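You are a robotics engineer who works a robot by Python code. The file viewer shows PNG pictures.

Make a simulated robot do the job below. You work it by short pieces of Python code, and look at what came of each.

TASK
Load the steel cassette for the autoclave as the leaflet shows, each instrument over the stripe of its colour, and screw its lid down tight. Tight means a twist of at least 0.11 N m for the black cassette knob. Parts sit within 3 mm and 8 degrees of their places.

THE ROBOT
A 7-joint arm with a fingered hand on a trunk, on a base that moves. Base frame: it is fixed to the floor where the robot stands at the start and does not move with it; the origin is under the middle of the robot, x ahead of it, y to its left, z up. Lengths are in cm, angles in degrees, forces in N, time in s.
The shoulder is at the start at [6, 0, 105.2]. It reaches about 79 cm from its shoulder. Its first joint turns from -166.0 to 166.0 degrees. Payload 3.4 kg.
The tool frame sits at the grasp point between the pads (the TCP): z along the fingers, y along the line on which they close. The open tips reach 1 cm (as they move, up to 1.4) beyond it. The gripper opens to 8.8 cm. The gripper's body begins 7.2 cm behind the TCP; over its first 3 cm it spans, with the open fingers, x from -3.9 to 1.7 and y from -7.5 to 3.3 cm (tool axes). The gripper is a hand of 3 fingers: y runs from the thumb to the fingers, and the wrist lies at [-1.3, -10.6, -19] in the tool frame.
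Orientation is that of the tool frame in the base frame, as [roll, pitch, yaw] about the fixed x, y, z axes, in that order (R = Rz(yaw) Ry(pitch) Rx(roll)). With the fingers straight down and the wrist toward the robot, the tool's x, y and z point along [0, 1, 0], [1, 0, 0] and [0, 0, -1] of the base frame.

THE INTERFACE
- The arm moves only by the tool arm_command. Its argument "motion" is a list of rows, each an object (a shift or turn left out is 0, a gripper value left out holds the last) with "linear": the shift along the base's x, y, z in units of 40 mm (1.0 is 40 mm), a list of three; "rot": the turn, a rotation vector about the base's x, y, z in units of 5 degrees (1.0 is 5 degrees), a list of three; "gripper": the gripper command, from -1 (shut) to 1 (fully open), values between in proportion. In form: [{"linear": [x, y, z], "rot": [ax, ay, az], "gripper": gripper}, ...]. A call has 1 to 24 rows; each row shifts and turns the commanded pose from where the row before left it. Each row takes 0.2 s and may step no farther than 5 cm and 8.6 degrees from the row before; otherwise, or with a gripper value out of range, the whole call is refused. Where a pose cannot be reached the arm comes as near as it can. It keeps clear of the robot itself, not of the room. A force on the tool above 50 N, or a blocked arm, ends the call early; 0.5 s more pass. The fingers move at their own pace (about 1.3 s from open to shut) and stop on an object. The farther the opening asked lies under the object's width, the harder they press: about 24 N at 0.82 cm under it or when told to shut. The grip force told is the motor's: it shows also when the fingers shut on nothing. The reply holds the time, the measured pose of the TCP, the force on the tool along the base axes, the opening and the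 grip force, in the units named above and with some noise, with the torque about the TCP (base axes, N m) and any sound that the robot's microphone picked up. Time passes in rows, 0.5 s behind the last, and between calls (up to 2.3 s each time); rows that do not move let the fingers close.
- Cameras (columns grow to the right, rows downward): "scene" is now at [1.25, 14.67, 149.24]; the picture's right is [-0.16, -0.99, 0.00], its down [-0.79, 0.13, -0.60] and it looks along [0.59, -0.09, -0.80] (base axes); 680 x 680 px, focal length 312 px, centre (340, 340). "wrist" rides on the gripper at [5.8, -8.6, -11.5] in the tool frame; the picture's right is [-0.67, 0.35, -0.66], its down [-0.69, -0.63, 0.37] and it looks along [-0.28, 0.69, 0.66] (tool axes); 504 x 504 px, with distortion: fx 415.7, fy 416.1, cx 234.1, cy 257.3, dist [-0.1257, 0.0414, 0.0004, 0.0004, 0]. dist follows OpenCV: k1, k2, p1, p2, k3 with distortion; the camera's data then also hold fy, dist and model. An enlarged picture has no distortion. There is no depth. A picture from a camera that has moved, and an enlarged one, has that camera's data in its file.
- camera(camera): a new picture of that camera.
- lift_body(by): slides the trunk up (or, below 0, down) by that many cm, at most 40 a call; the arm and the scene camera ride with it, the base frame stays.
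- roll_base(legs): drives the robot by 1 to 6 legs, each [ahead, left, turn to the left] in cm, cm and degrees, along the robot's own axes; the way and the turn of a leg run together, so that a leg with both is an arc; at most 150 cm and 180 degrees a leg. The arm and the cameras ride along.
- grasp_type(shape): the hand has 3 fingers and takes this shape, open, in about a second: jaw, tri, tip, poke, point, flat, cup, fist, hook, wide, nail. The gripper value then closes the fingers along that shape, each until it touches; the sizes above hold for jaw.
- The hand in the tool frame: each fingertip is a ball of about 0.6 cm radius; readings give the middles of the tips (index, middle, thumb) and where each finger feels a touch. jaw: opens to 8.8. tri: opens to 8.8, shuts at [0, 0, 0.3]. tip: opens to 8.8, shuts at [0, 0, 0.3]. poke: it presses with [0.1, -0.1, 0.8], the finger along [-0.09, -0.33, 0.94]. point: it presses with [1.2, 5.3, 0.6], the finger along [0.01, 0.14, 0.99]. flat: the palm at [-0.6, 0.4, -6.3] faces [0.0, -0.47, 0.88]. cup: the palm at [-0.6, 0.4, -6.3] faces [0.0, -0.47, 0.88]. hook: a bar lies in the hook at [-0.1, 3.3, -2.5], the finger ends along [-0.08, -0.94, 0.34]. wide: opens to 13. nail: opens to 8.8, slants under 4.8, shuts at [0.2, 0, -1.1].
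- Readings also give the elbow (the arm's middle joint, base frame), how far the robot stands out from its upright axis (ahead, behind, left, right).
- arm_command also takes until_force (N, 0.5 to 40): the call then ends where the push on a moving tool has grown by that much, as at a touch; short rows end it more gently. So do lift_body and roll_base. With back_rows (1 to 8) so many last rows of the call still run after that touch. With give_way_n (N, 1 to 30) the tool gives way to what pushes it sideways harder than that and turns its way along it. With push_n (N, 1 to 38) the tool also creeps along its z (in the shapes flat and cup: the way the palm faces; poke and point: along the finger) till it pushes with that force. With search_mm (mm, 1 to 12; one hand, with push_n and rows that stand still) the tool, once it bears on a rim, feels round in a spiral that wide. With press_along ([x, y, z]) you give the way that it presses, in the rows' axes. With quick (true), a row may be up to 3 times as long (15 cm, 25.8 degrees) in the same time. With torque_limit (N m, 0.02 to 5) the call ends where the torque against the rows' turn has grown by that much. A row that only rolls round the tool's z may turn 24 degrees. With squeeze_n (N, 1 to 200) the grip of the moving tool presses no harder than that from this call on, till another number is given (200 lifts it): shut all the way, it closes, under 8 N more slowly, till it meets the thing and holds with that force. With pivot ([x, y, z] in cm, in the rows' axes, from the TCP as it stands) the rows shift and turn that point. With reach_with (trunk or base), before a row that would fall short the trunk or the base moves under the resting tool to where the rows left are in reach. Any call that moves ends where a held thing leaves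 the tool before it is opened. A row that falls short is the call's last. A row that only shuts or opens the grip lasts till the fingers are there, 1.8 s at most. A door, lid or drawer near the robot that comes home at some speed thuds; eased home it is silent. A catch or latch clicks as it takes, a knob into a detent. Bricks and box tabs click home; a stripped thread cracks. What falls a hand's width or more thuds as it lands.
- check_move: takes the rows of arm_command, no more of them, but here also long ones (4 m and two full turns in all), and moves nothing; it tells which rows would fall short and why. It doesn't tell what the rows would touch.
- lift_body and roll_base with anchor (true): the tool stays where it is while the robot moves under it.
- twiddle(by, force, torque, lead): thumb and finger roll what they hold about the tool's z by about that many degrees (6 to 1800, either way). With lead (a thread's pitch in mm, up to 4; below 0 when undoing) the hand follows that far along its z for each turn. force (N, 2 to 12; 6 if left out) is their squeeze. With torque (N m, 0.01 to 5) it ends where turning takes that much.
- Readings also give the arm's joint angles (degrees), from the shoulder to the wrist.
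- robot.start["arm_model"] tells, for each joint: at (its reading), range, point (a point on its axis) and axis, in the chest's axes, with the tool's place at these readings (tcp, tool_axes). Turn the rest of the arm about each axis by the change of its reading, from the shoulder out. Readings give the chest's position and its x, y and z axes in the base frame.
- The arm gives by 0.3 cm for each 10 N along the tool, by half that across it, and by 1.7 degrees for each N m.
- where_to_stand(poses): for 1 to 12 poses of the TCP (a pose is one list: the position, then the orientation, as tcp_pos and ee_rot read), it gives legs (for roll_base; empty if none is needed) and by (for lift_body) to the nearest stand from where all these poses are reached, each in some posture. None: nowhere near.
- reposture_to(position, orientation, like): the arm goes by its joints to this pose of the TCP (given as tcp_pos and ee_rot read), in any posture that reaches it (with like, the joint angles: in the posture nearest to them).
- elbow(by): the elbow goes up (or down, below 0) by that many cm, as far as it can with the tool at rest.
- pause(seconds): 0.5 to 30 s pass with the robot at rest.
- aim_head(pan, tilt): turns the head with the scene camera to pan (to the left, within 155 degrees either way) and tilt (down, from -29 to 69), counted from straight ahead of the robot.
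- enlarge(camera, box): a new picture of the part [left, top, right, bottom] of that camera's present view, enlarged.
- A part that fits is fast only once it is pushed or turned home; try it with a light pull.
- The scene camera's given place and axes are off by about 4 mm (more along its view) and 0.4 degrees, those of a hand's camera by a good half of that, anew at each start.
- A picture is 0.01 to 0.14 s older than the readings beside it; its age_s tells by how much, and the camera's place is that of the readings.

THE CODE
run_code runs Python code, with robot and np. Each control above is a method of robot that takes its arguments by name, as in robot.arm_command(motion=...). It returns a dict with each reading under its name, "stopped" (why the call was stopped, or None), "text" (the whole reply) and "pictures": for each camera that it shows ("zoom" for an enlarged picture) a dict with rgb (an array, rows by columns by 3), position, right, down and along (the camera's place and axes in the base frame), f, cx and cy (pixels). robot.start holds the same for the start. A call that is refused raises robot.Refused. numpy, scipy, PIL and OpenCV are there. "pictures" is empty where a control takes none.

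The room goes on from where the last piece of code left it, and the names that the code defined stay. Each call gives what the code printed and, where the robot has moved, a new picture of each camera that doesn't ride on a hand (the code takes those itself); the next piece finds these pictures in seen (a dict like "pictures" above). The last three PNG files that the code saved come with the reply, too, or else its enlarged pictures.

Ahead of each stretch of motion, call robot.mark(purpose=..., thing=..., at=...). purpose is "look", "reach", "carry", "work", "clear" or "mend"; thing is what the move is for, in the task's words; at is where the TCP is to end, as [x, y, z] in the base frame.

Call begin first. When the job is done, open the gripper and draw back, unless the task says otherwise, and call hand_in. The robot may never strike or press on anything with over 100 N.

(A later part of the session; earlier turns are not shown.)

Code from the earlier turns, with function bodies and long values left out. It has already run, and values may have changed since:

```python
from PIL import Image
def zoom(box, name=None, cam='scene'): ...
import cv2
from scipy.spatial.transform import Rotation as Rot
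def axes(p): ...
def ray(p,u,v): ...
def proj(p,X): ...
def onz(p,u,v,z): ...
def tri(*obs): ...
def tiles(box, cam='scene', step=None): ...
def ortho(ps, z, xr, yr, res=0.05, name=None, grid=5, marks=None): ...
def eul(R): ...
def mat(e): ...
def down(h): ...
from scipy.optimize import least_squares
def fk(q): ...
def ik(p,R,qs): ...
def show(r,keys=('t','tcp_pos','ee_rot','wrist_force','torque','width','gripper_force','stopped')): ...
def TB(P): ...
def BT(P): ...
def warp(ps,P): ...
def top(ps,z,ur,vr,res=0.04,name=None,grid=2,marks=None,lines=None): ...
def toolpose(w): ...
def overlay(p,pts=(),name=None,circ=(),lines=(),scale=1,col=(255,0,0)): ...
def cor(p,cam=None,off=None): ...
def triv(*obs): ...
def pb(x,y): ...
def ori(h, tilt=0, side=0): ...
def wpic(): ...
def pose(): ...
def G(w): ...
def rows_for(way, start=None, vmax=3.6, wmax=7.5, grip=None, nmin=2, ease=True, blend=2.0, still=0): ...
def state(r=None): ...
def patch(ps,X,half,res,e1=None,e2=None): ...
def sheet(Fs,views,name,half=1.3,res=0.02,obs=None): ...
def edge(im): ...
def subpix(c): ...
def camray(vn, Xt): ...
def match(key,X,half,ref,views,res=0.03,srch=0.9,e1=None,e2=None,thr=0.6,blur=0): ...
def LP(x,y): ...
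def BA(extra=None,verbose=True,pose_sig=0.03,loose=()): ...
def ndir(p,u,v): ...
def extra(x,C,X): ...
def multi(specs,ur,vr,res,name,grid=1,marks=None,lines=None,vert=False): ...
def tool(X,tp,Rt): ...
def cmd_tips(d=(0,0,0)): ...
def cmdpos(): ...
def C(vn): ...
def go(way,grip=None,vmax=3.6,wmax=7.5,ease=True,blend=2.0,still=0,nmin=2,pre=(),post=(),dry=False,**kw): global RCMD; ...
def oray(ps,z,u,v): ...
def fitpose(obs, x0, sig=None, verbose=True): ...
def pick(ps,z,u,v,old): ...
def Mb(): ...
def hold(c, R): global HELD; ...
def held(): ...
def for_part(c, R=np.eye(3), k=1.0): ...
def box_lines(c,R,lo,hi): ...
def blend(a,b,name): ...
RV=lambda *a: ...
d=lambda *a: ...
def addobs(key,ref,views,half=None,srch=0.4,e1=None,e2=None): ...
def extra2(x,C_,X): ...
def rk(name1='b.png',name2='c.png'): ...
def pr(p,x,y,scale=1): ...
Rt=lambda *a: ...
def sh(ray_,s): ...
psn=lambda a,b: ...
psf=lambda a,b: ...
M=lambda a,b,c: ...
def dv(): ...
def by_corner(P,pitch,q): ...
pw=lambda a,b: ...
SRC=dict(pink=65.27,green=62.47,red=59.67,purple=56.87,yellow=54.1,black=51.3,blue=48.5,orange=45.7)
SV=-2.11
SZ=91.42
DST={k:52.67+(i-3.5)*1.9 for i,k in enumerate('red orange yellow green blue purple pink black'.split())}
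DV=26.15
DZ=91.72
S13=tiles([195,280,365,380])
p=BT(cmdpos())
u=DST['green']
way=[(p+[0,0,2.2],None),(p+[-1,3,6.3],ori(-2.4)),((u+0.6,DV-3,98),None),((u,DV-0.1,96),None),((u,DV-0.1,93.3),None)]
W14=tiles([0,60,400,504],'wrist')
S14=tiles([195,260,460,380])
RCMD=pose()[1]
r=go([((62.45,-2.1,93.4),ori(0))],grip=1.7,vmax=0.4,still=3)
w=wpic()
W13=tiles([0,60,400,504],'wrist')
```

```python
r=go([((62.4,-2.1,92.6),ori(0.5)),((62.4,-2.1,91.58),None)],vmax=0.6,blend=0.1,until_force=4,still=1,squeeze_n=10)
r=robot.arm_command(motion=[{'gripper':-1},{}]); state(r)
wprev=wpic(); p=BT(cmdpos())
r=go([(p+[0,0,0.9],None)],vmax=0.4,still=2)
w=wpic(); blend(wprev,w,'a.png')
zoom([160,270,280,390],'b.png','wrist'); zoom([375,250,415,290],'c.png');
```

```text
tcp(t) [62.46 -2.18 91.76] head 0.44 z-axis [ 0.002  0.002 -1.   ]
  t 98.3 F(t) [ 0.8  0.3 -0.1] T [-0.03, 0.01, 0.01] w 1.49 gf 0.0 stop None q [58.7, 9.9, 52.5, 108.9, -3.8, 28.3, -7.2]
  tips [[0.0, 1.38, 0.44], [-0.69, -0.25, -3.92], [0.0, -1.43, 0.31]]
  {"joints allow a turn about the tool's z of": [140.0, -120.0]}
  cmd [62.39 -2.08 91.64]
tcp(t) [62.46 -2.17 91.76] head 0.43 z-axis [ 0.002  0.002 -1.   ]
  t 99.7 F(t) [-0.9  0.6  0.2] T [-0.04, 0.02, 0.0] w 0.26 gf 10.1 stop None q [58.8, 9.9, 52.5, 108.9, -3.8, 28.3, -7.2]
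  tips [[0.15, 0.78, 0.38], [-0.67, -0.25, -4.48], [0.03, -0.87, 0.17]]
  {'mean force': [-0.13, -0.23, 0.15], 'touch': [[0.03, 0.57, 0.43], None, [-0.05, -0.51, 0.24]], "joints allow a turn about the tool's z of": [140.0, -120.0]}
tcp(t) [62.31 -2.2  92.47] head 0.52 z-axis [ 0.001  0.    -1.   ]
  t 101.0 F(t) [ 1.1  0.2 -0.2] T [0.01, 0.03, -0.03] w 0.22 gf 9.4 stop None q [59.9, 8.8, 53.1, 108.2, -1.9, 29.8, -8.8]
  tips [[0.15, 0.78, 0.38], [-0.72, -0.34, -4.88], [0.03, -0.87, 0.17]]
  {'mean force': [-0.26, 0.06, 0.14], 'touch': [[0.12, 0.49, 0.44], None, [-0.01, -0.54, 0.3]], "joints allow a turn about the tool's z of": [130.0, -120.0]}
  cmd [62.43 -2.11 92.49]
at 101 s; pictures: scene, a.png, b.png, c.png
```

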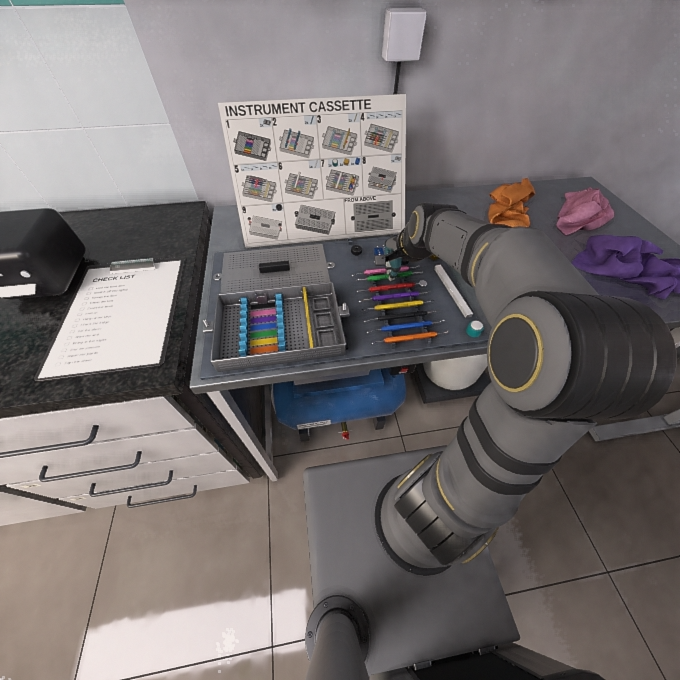

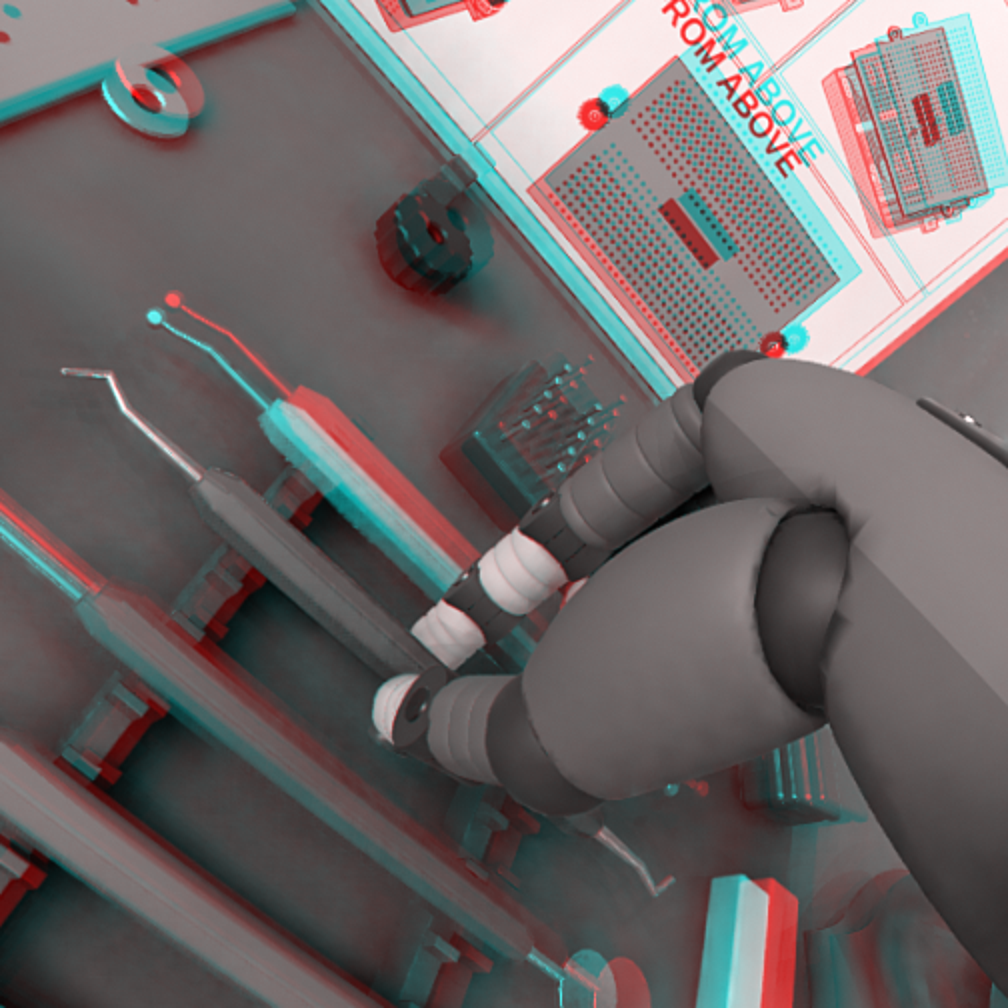

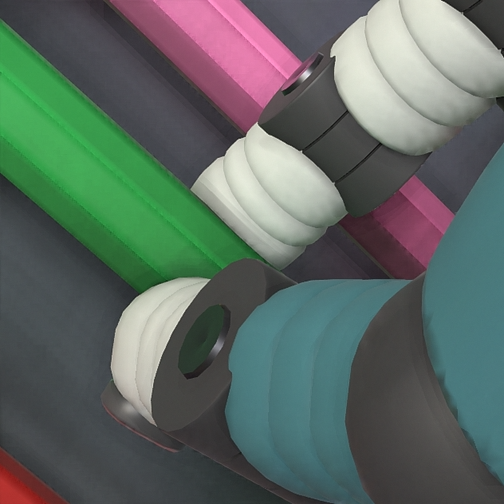

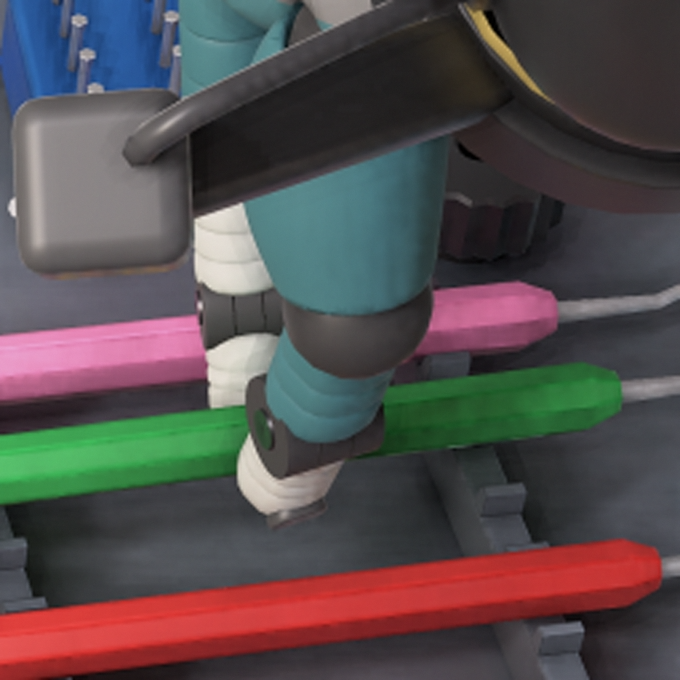

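```python
robot.mark(purpose='carry', thing='green instrument', at=list(TB([DST['green'],DV,92.0])))
wprev=w; p=BT(cmdpos()); u=DST['green']
way=[(p+[0,0,1.5],None),(p+[-1,3,5.4],ori(0)),((u+0.6,DV-3,98),None),((u,DV-0.1,96),None),((u,DV-0.1,93.3),None)]
r=go(way,still=1)
w=wpic(); blend(wprev,w,'a.png')
W14=tiles([0,60,400,504],'wrist'); S14=tiles([195,260,365,380])
multi([(W14,93.0),(W14,92.27)],(47,58),(16,36),0.02,'b.png',vert=True)
multi([(S14,93.0),(S14,92.27)],(47,58),(16,36),0.02,'c.png',vert=True)
```

```text
tcp(t) [51.62 25.89 93.21] head -0.01 z-axis [ 0.001  0.002 -1.   ]
  t 104.1 F(t) [-0.6 -0.3 -0.5] T [-0.01, 0.02, 0.02] w 0.26 gf 9.4 stop None q [51.4, -25.9, 79.8, 114.8, 8.8, 37.7, 29.2]
  tips [[0.15, 0.78, 0.38], [-0.72, -0.34, -4.88], [0.03, -0.87, 0.17]]
  {'touch': [[0.05, 0.52, 0.39], None, [-0.07, -0.49, 0.3]], "joints allow a turn about the tool's z of": [0.0, -180.0]}
  cmd [51.74 26.03 93.27]
at 104 s; pictures: scene, a.png, b.png, c.png
```

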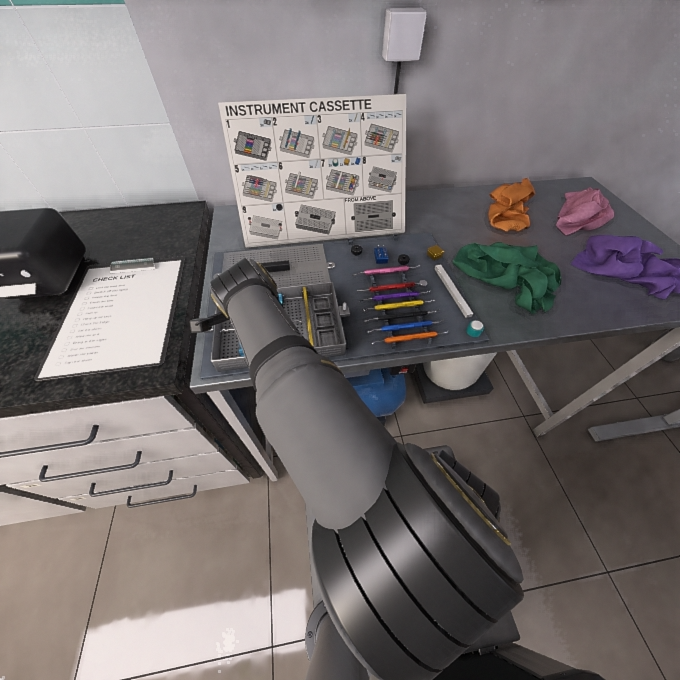

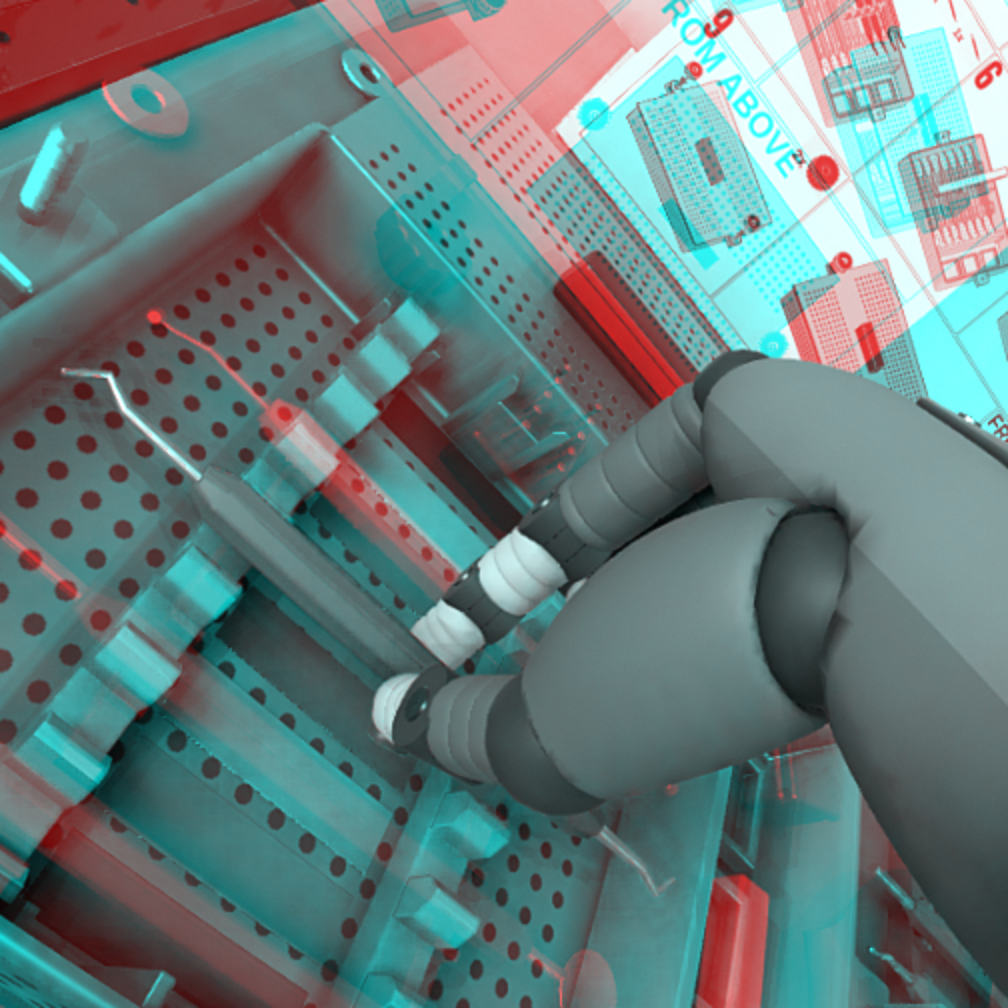

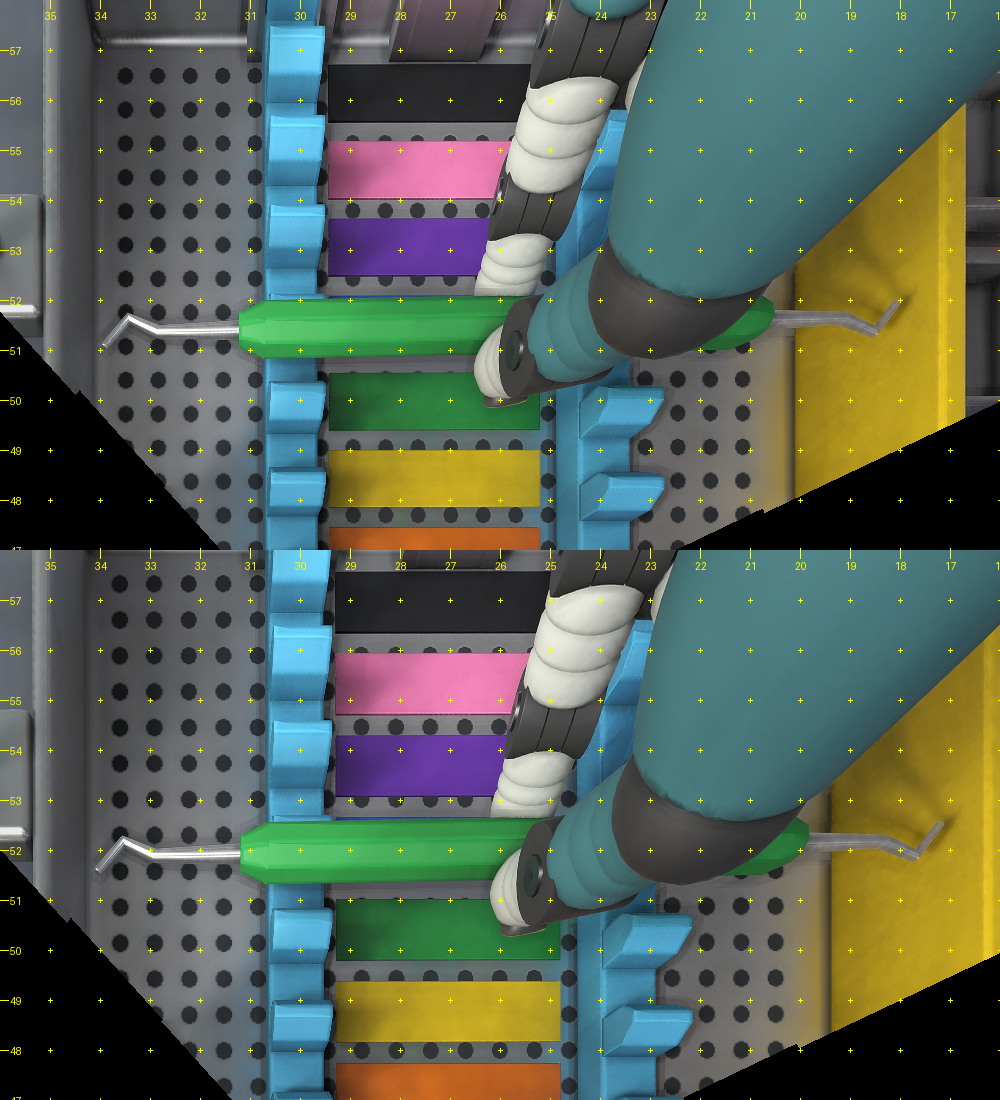

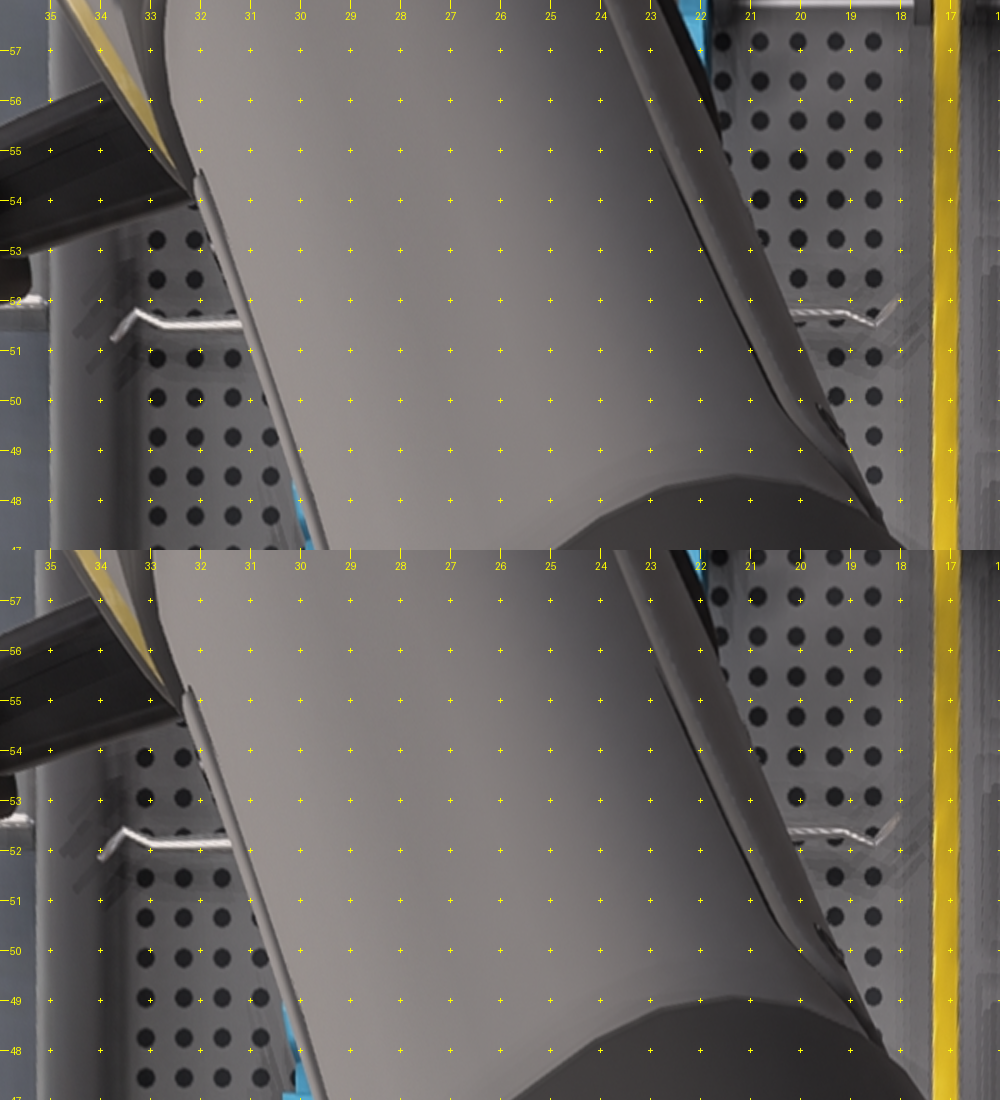

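```python
REF=cor(S13); ZF=90.34
RS=0.025; UR=(44,61); VR=(17,35)
def floor_img(ps,z=ZF):
    us=np.arange(UR[1],UR[0],-RS); vs=np.arange(VR[1],VR[0],-RS); Vv,U=np.meshgrid(vs,us)
    im,m=warp(ps,TB(np.stack([U,Vv,np.full(U.shape,z)],-1)))
    g=im.astype(np.float32); g=np.log(g.mean(-1)+12); g=cv2.GaussianBlur(g,(0,0),1.5)-cv2.GaussianBlur(g,(0,0),12)
    return g,m
REFG,_=floor_img(REF)
def shifted(ps,t,yaw=0,about=None):
    out=[]; Rz=Rot.from_euler('z',yaw,degrees=True).as_matrix(); c=TB([52.7,26,ZF])
    for p in ps:
        q=dict(p); q['position']=Rz@(p['position']-c)+c+TB(t)
        for k in('right','down','along'): q[k]=Rz@p[k]
        out.append(q)
    return out
def register(Wt,verbose=True):
    ps=cor(Wt); tot=np.zeros(4)
    for it in range(2):
        g,m=floor_img(ps); cam=BT(ps[0]['position']); A=[];b=[]; n=18; s=13 if it==0 else 6
        for i in range(n+s,g.shape[0]-n-s,16):
            for j in range(n+s,g.shape[1]-n-s,16):
                if not m[i-n-s:i+n+s+1,j-n-s:j+n+s+1].all(): continue
                u=UR[1]-i*RS; v=VR[1]-j*RS
                if u<47.5 or u>59.8 or not(31.4<v<33.8 or 23.7<v<28.9 or 18.3<v<21.5): continue
                t=REFG[i-n:i+n+1,j-n:j+n+1]
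                gx=np.abs(np.diff(t,axis=1)).mean(); gy=np.abs(np.diff(t,axis=0)).mean()
                if min(gx,gy)<0.008: continue
                c=cv2.matchTemplate(g[i-n-s:i+n+s+1,j-n-s:j+n+s+1],t,cv2.TM_CCOEFF_NORMED); x_,y_,mx=subpix(c)
                if mx<0.85 or abs(x_-s)>s-1 or abs(y_-s)>s-1: continue
                du,dv=(y_-s)*RS,(x_-s)*RS; hh=cam[2]-ZF
                A+=[[1,0,(u-cam[0])/hh,-(v-26)*np.pi/180],[0,1,(v-cam[1])/hh,(u-52.7)*np.pi/180]]; b+=[du,dv]
        A=np.array(A); b=np.array(b)
        if len(b)<8: print('  register: too few matches',len(b)//2); return ps,tot
        sol=least_squares(lambda x:np.r_[(A@x-b)/0.025,(x+tot)/np.array([.15,.15,.12,.15])],np.zeros(4),loss='cauchy').x
        ps=shifted(ps,sol[:3],sol[3]); tot+=sol
    if verbose: print('  register',tot.round(2),'n',len(b)//2,'mad',np.median(np.abs(A@sol-b)).round(3))
    return ps,tot
def topv(ps,z,ur,vr,res=0.018,lines=None): return np.array(top(ps,z,ur,vr,res,None,1,None,lines))
NL,NR=0.05,-0.04   # left and right rack's notch offsets from nominal
def look(col,hz=0.25,name='b.png'):
    Wt=tiles([0,100,400,504],'wrist'); ps,t=register(Wt); tp,Rt_=pose(); tp=BT(tp)+t[:3]
    z=(tp+BT(Rt_@[0,0,hz]))[2]; u=DST[col]
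    L=[[(u+NL,35),(u+NL,31.5)],[(u+NR,20.4),(u+NR,17)],[(u-1,26.17+7.95),(u+1,26.17+7.95)],[(u-1,26.17-7.95),(u+1,26.17-7.95)]]
    L2=[[(u+NL+k+0.1,31.2),(u+NL+k+0.1,30.5)] for k in(-2.85,-.95,.95,2.85)]+[[(u+NR+k+0.1,21.9),(u+NR+k+0.1,21.2)] for k in(-2.85,-.95,.95,2.85)]
    Image.fromarray(np.vstack([topv(ps,z,(u-2,u+2),(16.5,35.5),0.014,L),topv(ps,92.27,(u-3.5,u+3.5),(16.5,35.5),0.014,L2)])).save(name)
    print('  true tcp',tp.round(2),'cmd',BT(cmdpos()).round(2),'plane',round(z,2)); return ps,tp
ps,tp=look('green')
```

```text
register [ 0.14 -0.17  0.03 -0.03] n 287 mad 0.005
  true tcp [51.75 25.72 93.24] cmd [51.74 26.03 93.27] plane 92.99
at 104 s; pictures: scene, b.png
```

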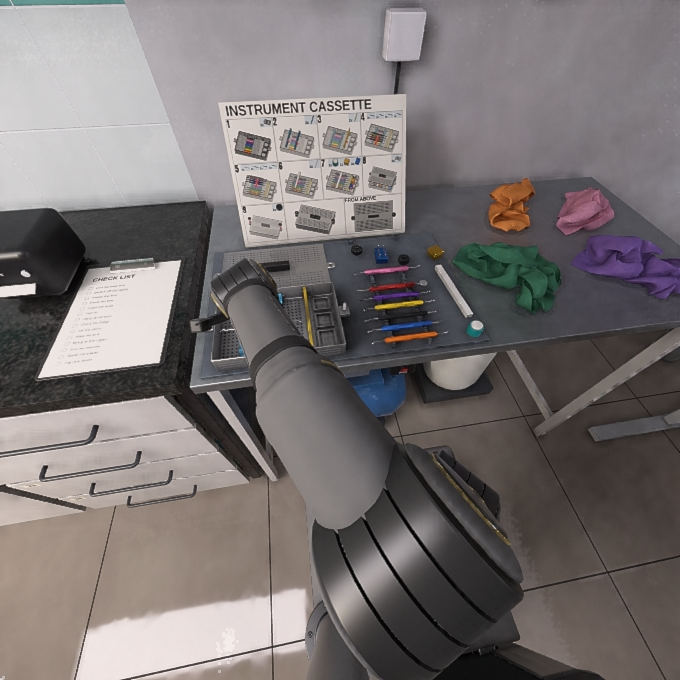

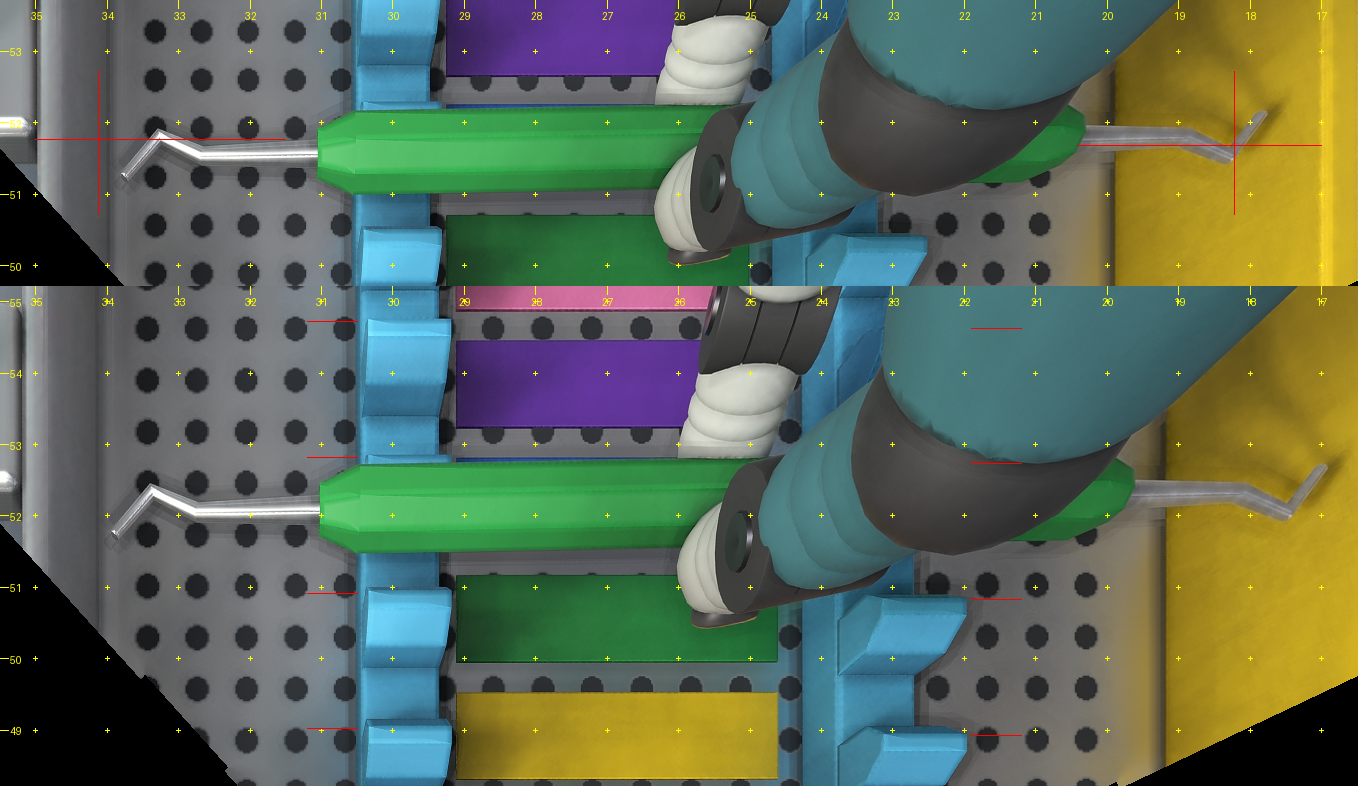

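```python
NL,NR=0.10,0.0
def adjust(du,dv,yaw,dz,force=3,pitch=0,v=0.3):
    p=BT(cmdpos()); R=Mb()@RV(pitch,0,yaw)@Mb().T@RCMD
    z1=min(0.0,max(dz*0.3,-0.25))
    return go([(p+[du,dv,z1],R),(p+[du,dv,dz],None)],vmax=v,wmax=1.2,ease=False,blend=0.03,until_force=force)
Rt=lambda *a: Mb()@RV(*a)@Mb().T
r=adjust(0.09,0.35,-1.9,-1.55)
ps,tp=look('green')
```

```text
tcp(t) [51.65 26.26 92.1 ] head -1.99 z-axis [ 0.004 -0.003 -1.   ]
  t 106.2 F(t) [ 1.1 -1.1  3.4] T [0.03, 0.0, -0.01] w 0.26 gf 9.8 stop stopped in row 6: the force on the tool changed by as much as was asked; the commanded pose now lies on the row's line, as far along as the tool got q [54.7, -26.5, 84.5, 115.1, 7.2, 36.6, 33.7]
  tips [[0.24, 0.84, 0.38], [-0.71, -0.25, -4.98], [0.11, -0.9, 0.15]]
  {'touch': [[0.23, 0.43, 0.36], None, [0.1, -0.53, 0.36]], "joints allow a turn about the tool's z of": [0.0, -180.0], 'stopped in row 6': "the force on the tool changed by as much as was asked; the commanded pose now lies on the row's line, as far along as the tool got"}
  cmd [51.83 26.38 91.88]
  register [ 0.13 -0.14 -0.21 -0.  ] n 272 mad 0.007
  true tcp [51.79 26.12 91.89] cmd [51.83 26.38 91.88] plane 91.64
at 106 s; pictures: scene, b.png
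```

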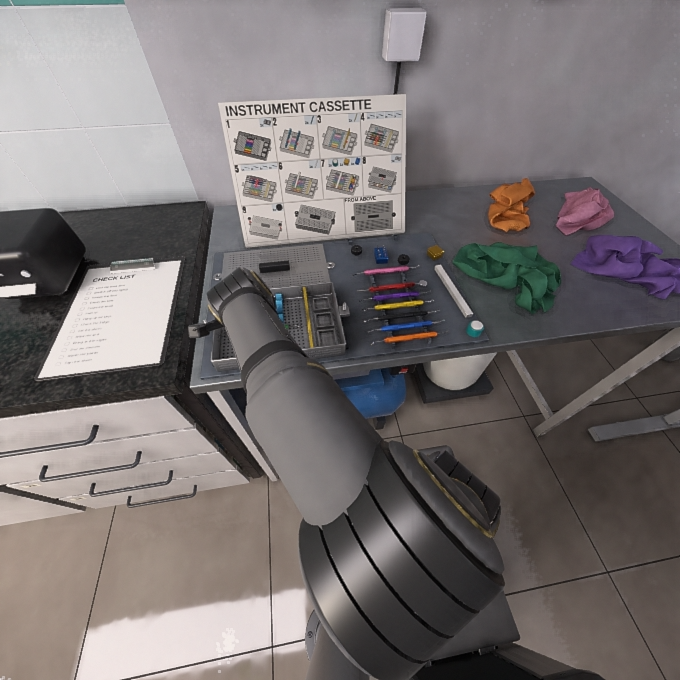

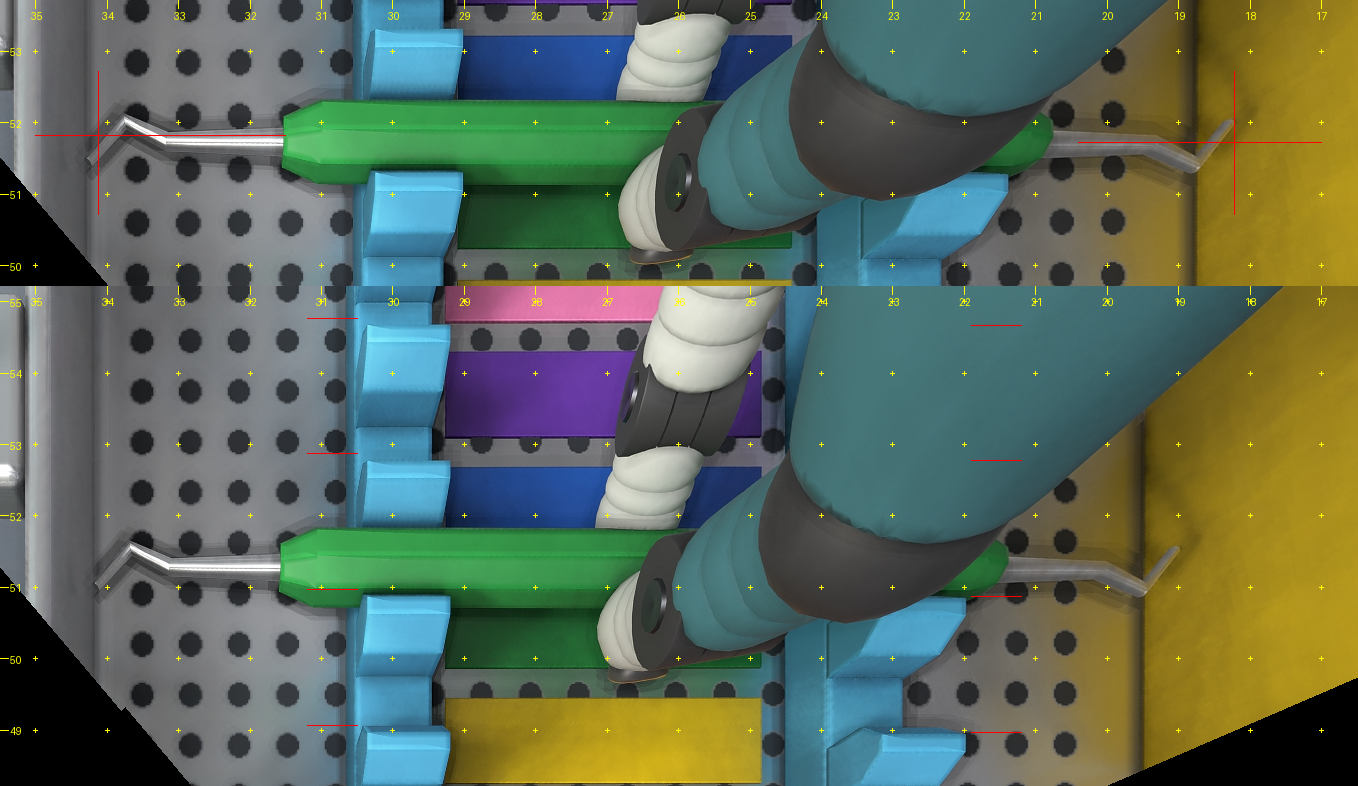

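```python
NL,NR=0.02,0.0
def release(col,w=1.5,dd=(0,0,0)):
    robot.mark(purpose='clear', thing=col+' instrument', at=list(TB([DST[col],DV,96])))
    r=robot.arm_command(motion=[{'gripper':G(w),'linear':d(*dd)},{}]); state(r); return r
def to_source(col,tilt=0,hover=1.6,dry=False):
    p=BT(cmdpos()); u=SRC[col]
    robot.mark(purpose='reach', thing=col+' instrument', at=list(TB([u,SV,91.65])))
    R=ori(0,tilt)
    way=[(p+[0,0,3],None),((p[0],p[1]-3,97.5),None),((u,SV+2.5,97),R),((u,SV,95.3),None),((u,SV,91.65+hover),None)]
    return go(way,still=1,dry=dry,grip=lambda s:1.6 if s>0.4 else None)
def src_view(col,name='b.png'):
    Wt=tiles([0,100,400,504],'wrist'); u=SRC[col]
    Image.fromarray(topv(cor(Wt),SZ,(u-4,u+4),(-11,7),0.016,[[(u,7),(u,3.2)]])).save(name)
r=release('green',dd=(0,-0.08,0.03))
ps,tp=look('green',name='a.png')
to_source('yellow',-7,dry=True)
r=to_source('yellow',-7); src_view('yellow')
S15=tiles([195,280,365,380]); multi([(S15,DZ)],(44,62),(16,36),0.022,'c.png')
```

```text
tcp(t) [51.67 26.25 92.07] head -1.95 z-axis [ 0.004 -0.003 -1.   ]
  t 107.7 F(t) [0.6 0.3 0.1] T [0.0, 0.03, -0.01] w 1.26 gf 0.0 stop None q [54.8, -26.5, 84.5, 115.1, 7.2, 36.5, 33.6]
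  tips [[0.05, 1.33, 0.41], [-0.73, -0.3, -3.93], [-0.01, -1.47, 0.33]]
  {"joints allow a turn about the tool's z of": [0.0, -180.0]}
  register [ 0.14 -0.14 -0.21 -0.  ] n 251 mad 0.007
  true tcp [51.81 26.1  91.86] cmd [51.85 26.35 91.96] plane 91.61
13 every row is in reach
fingertips at the last pose, as now bent (base frame): [[54.7, 9.6, 93.0], [52.7, 8.3, 97.1], [51.9, 8.9, 92.7]]
tcp(t) [54.34 -2.03 93.13] head -0.34 z-axis [ 0.123  0.003 -0.992]
  t 111.1 F(t) [ 0.1 -0.7  0.5] T [-0.06, -0.02, 0.01] w 1.21 gf 0.1 stop None q [16.6, -15.9, 2.4, 132.0, 27.6, 23.0, -35.4]
  tips [[-0.04, 1.43, 0.34], [-0.73, -0.3, -3.93], [-0.01, -1.47, 0.33]]
  {"joints allow a turn about the tool's z of": [200.0, -160.0]}
  cmd [54.08 -2.13 93.22]
at 111 s; pictures: scene, a.png, b.png, c.png
```

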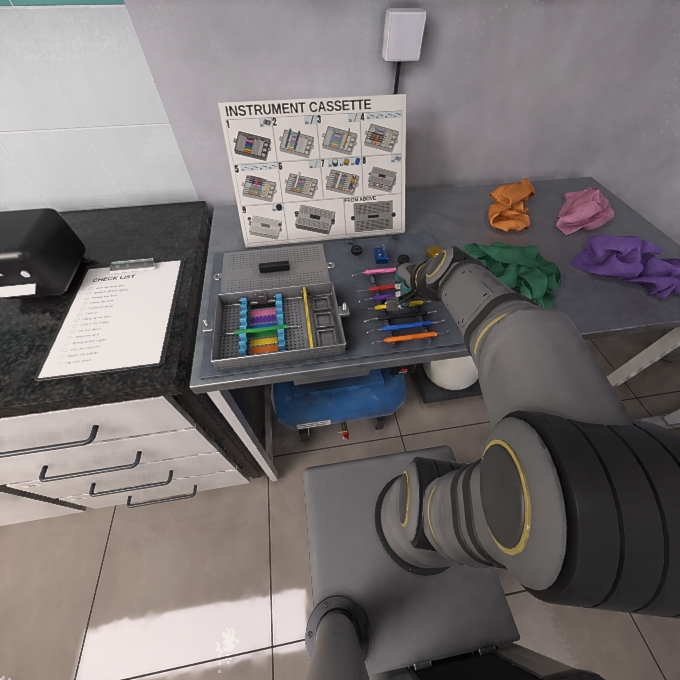

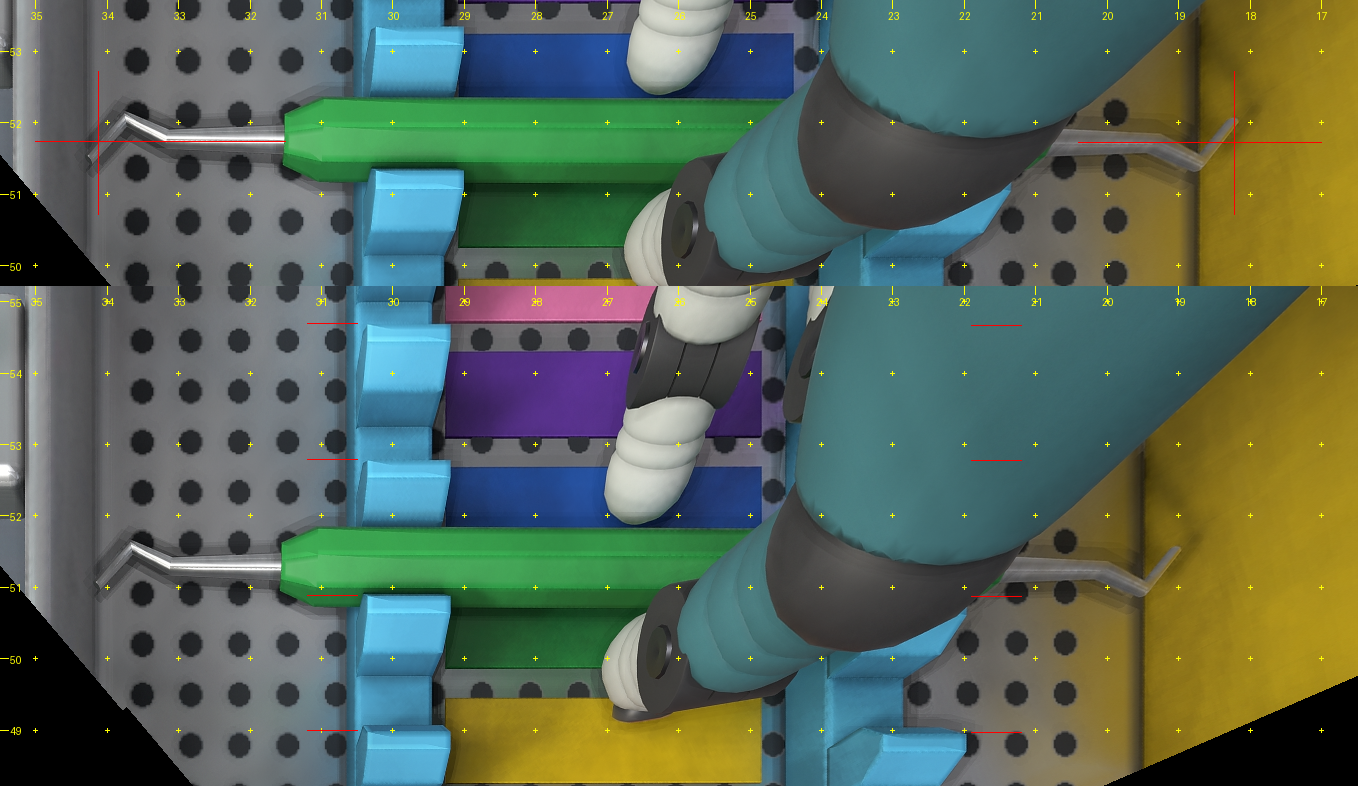

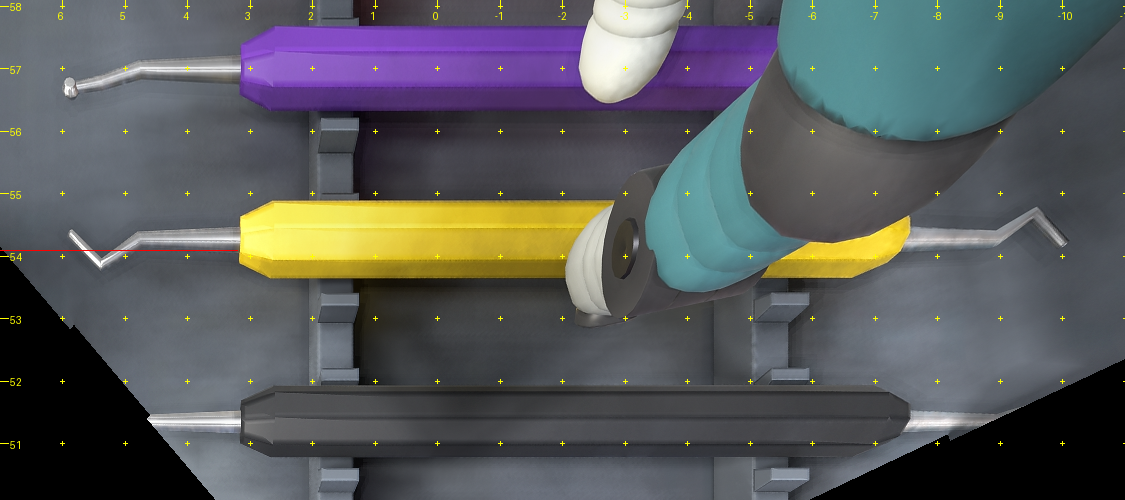

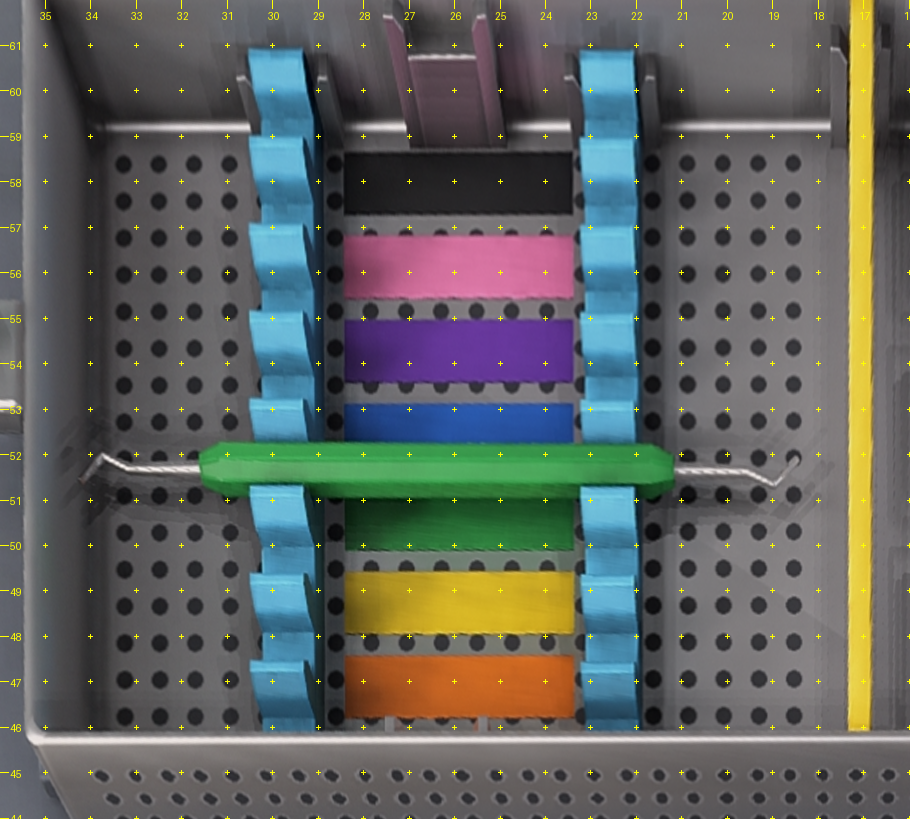

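```python
def grip_at(col,du=0,dv=0,z=91.62,sq=10):
    p=BT(cmdpos())
    r=go([((p[0]+du,p[1]+dv,p[2]-0.4),None),((p[0]+du,p[1]+dv,z),None)],vmax=0.6,blend=0.1,until_force=4,squeeze_n=sq)
    r=robot.arm_command(motion=[{'gripper':-1},{}]); state(r); return r
r=grip_at('yellow',du=-0.06); src_view('yellow'); wprev=wpic()
```

```text
tcp(t) [54.05 -2.   91.65] head -0.37 z-axis [ 0.122  0.003 -0.993]
  t 112.5 F(t) [ 0.1  0.1 -0.4] T [-0.05, 0.01, -0.02] w 1.21 gf 0.1 stop None q [14.9, -14.9, 0.8, 134.1, 30.0, 20.2, -38.3]
  tips [[-0.04, 1.43, 0.34], [-0.73, -0.3, -3.93], [-0.03, -1.41, 0.35]]
  {"joints allow a turn about the tool's z of": [0.0, -160.0]}
  cmd [54.03 -2.12 91.65]
tcp(t) [54.06 -1.98 91.64] head -0.37 z-axis [ 0.122  0.003 -0.993]
  t 113.8 F(t) [0.4 0.8 0.2] T [-0.02, 0.02, 0.02] w 0.28 gf 10.1 stop None q [14.9, -14.9, 0.9, 134.1, 30.0, 20.1, -38.3]
  tips [[0.11, 0.73, 0.43], [-0.73, -0.33, -4.43], [0.08, -0.9, 0.26]]
  {'mean force': [0.03, -0.03, 0.06], 'touch': [[0.11, 0.35, 0.34], None, [-0.01, -0.53, 0.28]], "joints allow a turn about the tool's z of": [0.0, -160.0]}
at 114 s; pictures: scene, b.png
```

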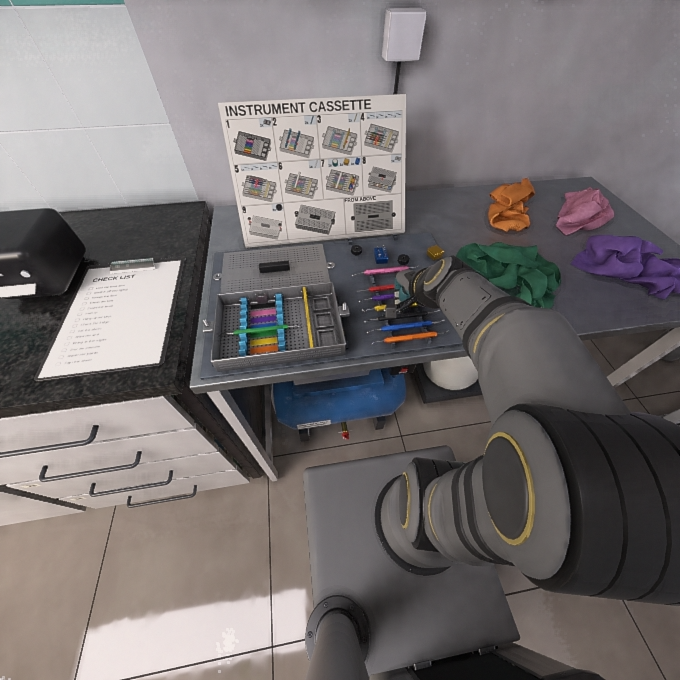

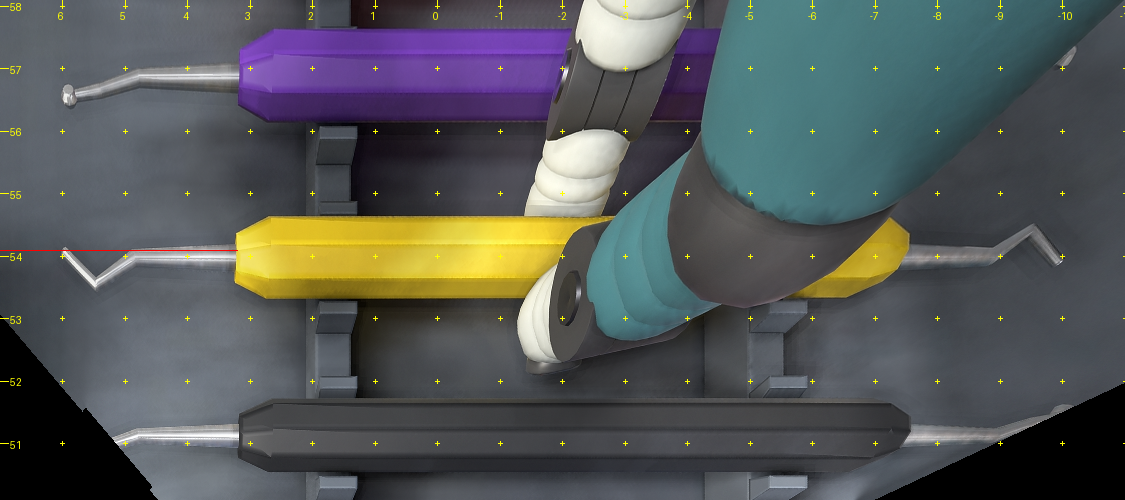

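```python
def carry(col,R=None,du=0,v=26.35,z=93.3,dry=False):
    p=BT(cmdpos()); u=DST[col]+du
    robot.mark(purpose='carry', thing=col+' instrument', at=list(TB([u,DV,92.0])))
    way=[(p+[0,0,2.3],None),((p[0]+0.1*(u-p[0]),p[1]+3,97.9),None),((u,v-3,97.9),R),((u,v,96.3),None),((u,v,z),None)]
    return go(way,still=1,dry=dry)
carry('yellow',du=0.05,dry=True)
```

```text
14 every row is in reach
fingertips at the last pose, as now bent (base frame): [[44.0, 36.5, 93.0], [42.6, 35.4, 97.7], [42.4, 36.0, 92.9]]
at 114 s; pictures: scene
```

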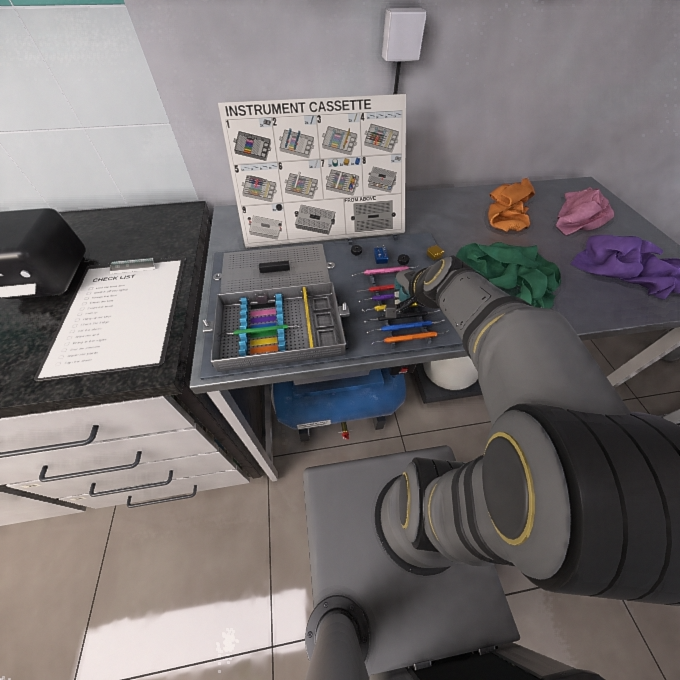

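```python
r=carry('yellow',du=0.05,v=26.3); ps,tp=look('yellow')
```

```text
tcp(t) [49.92 26.2  93.25] head -0.40 z-axis [ 0.123  0.    -0.992]
  t 116.8 F(t) [-0.2 -0.4 -0.6] T [0.02, -0.04, 0.02] w 0.28 gf 10.3 stop None q [37.0, -27.0, 71.9, 122.0, -3.3, 31.3, 43.7]
  tips [[0.11, 0.73, 0.43], [-0.67, -0.15, -4.91], [0.08, -0.9, 0.26]]
  {'touch': [[0.18, 0.33, 0.29], None, [-0.04, -0.48, 0.34]], "joints allow a turn about the tool's z of": [0.0, -220.0]}
  cmd [49.85 26.28 93.26]
  register [ 0.21  0.02 -0.01  0.04] n 282 mad 0.007
  true tcp [50.13 26.22 93.24] cmd [49.85 26.28 93.26] plane 92.99
at 117 s; pictures: scene, b.png
```

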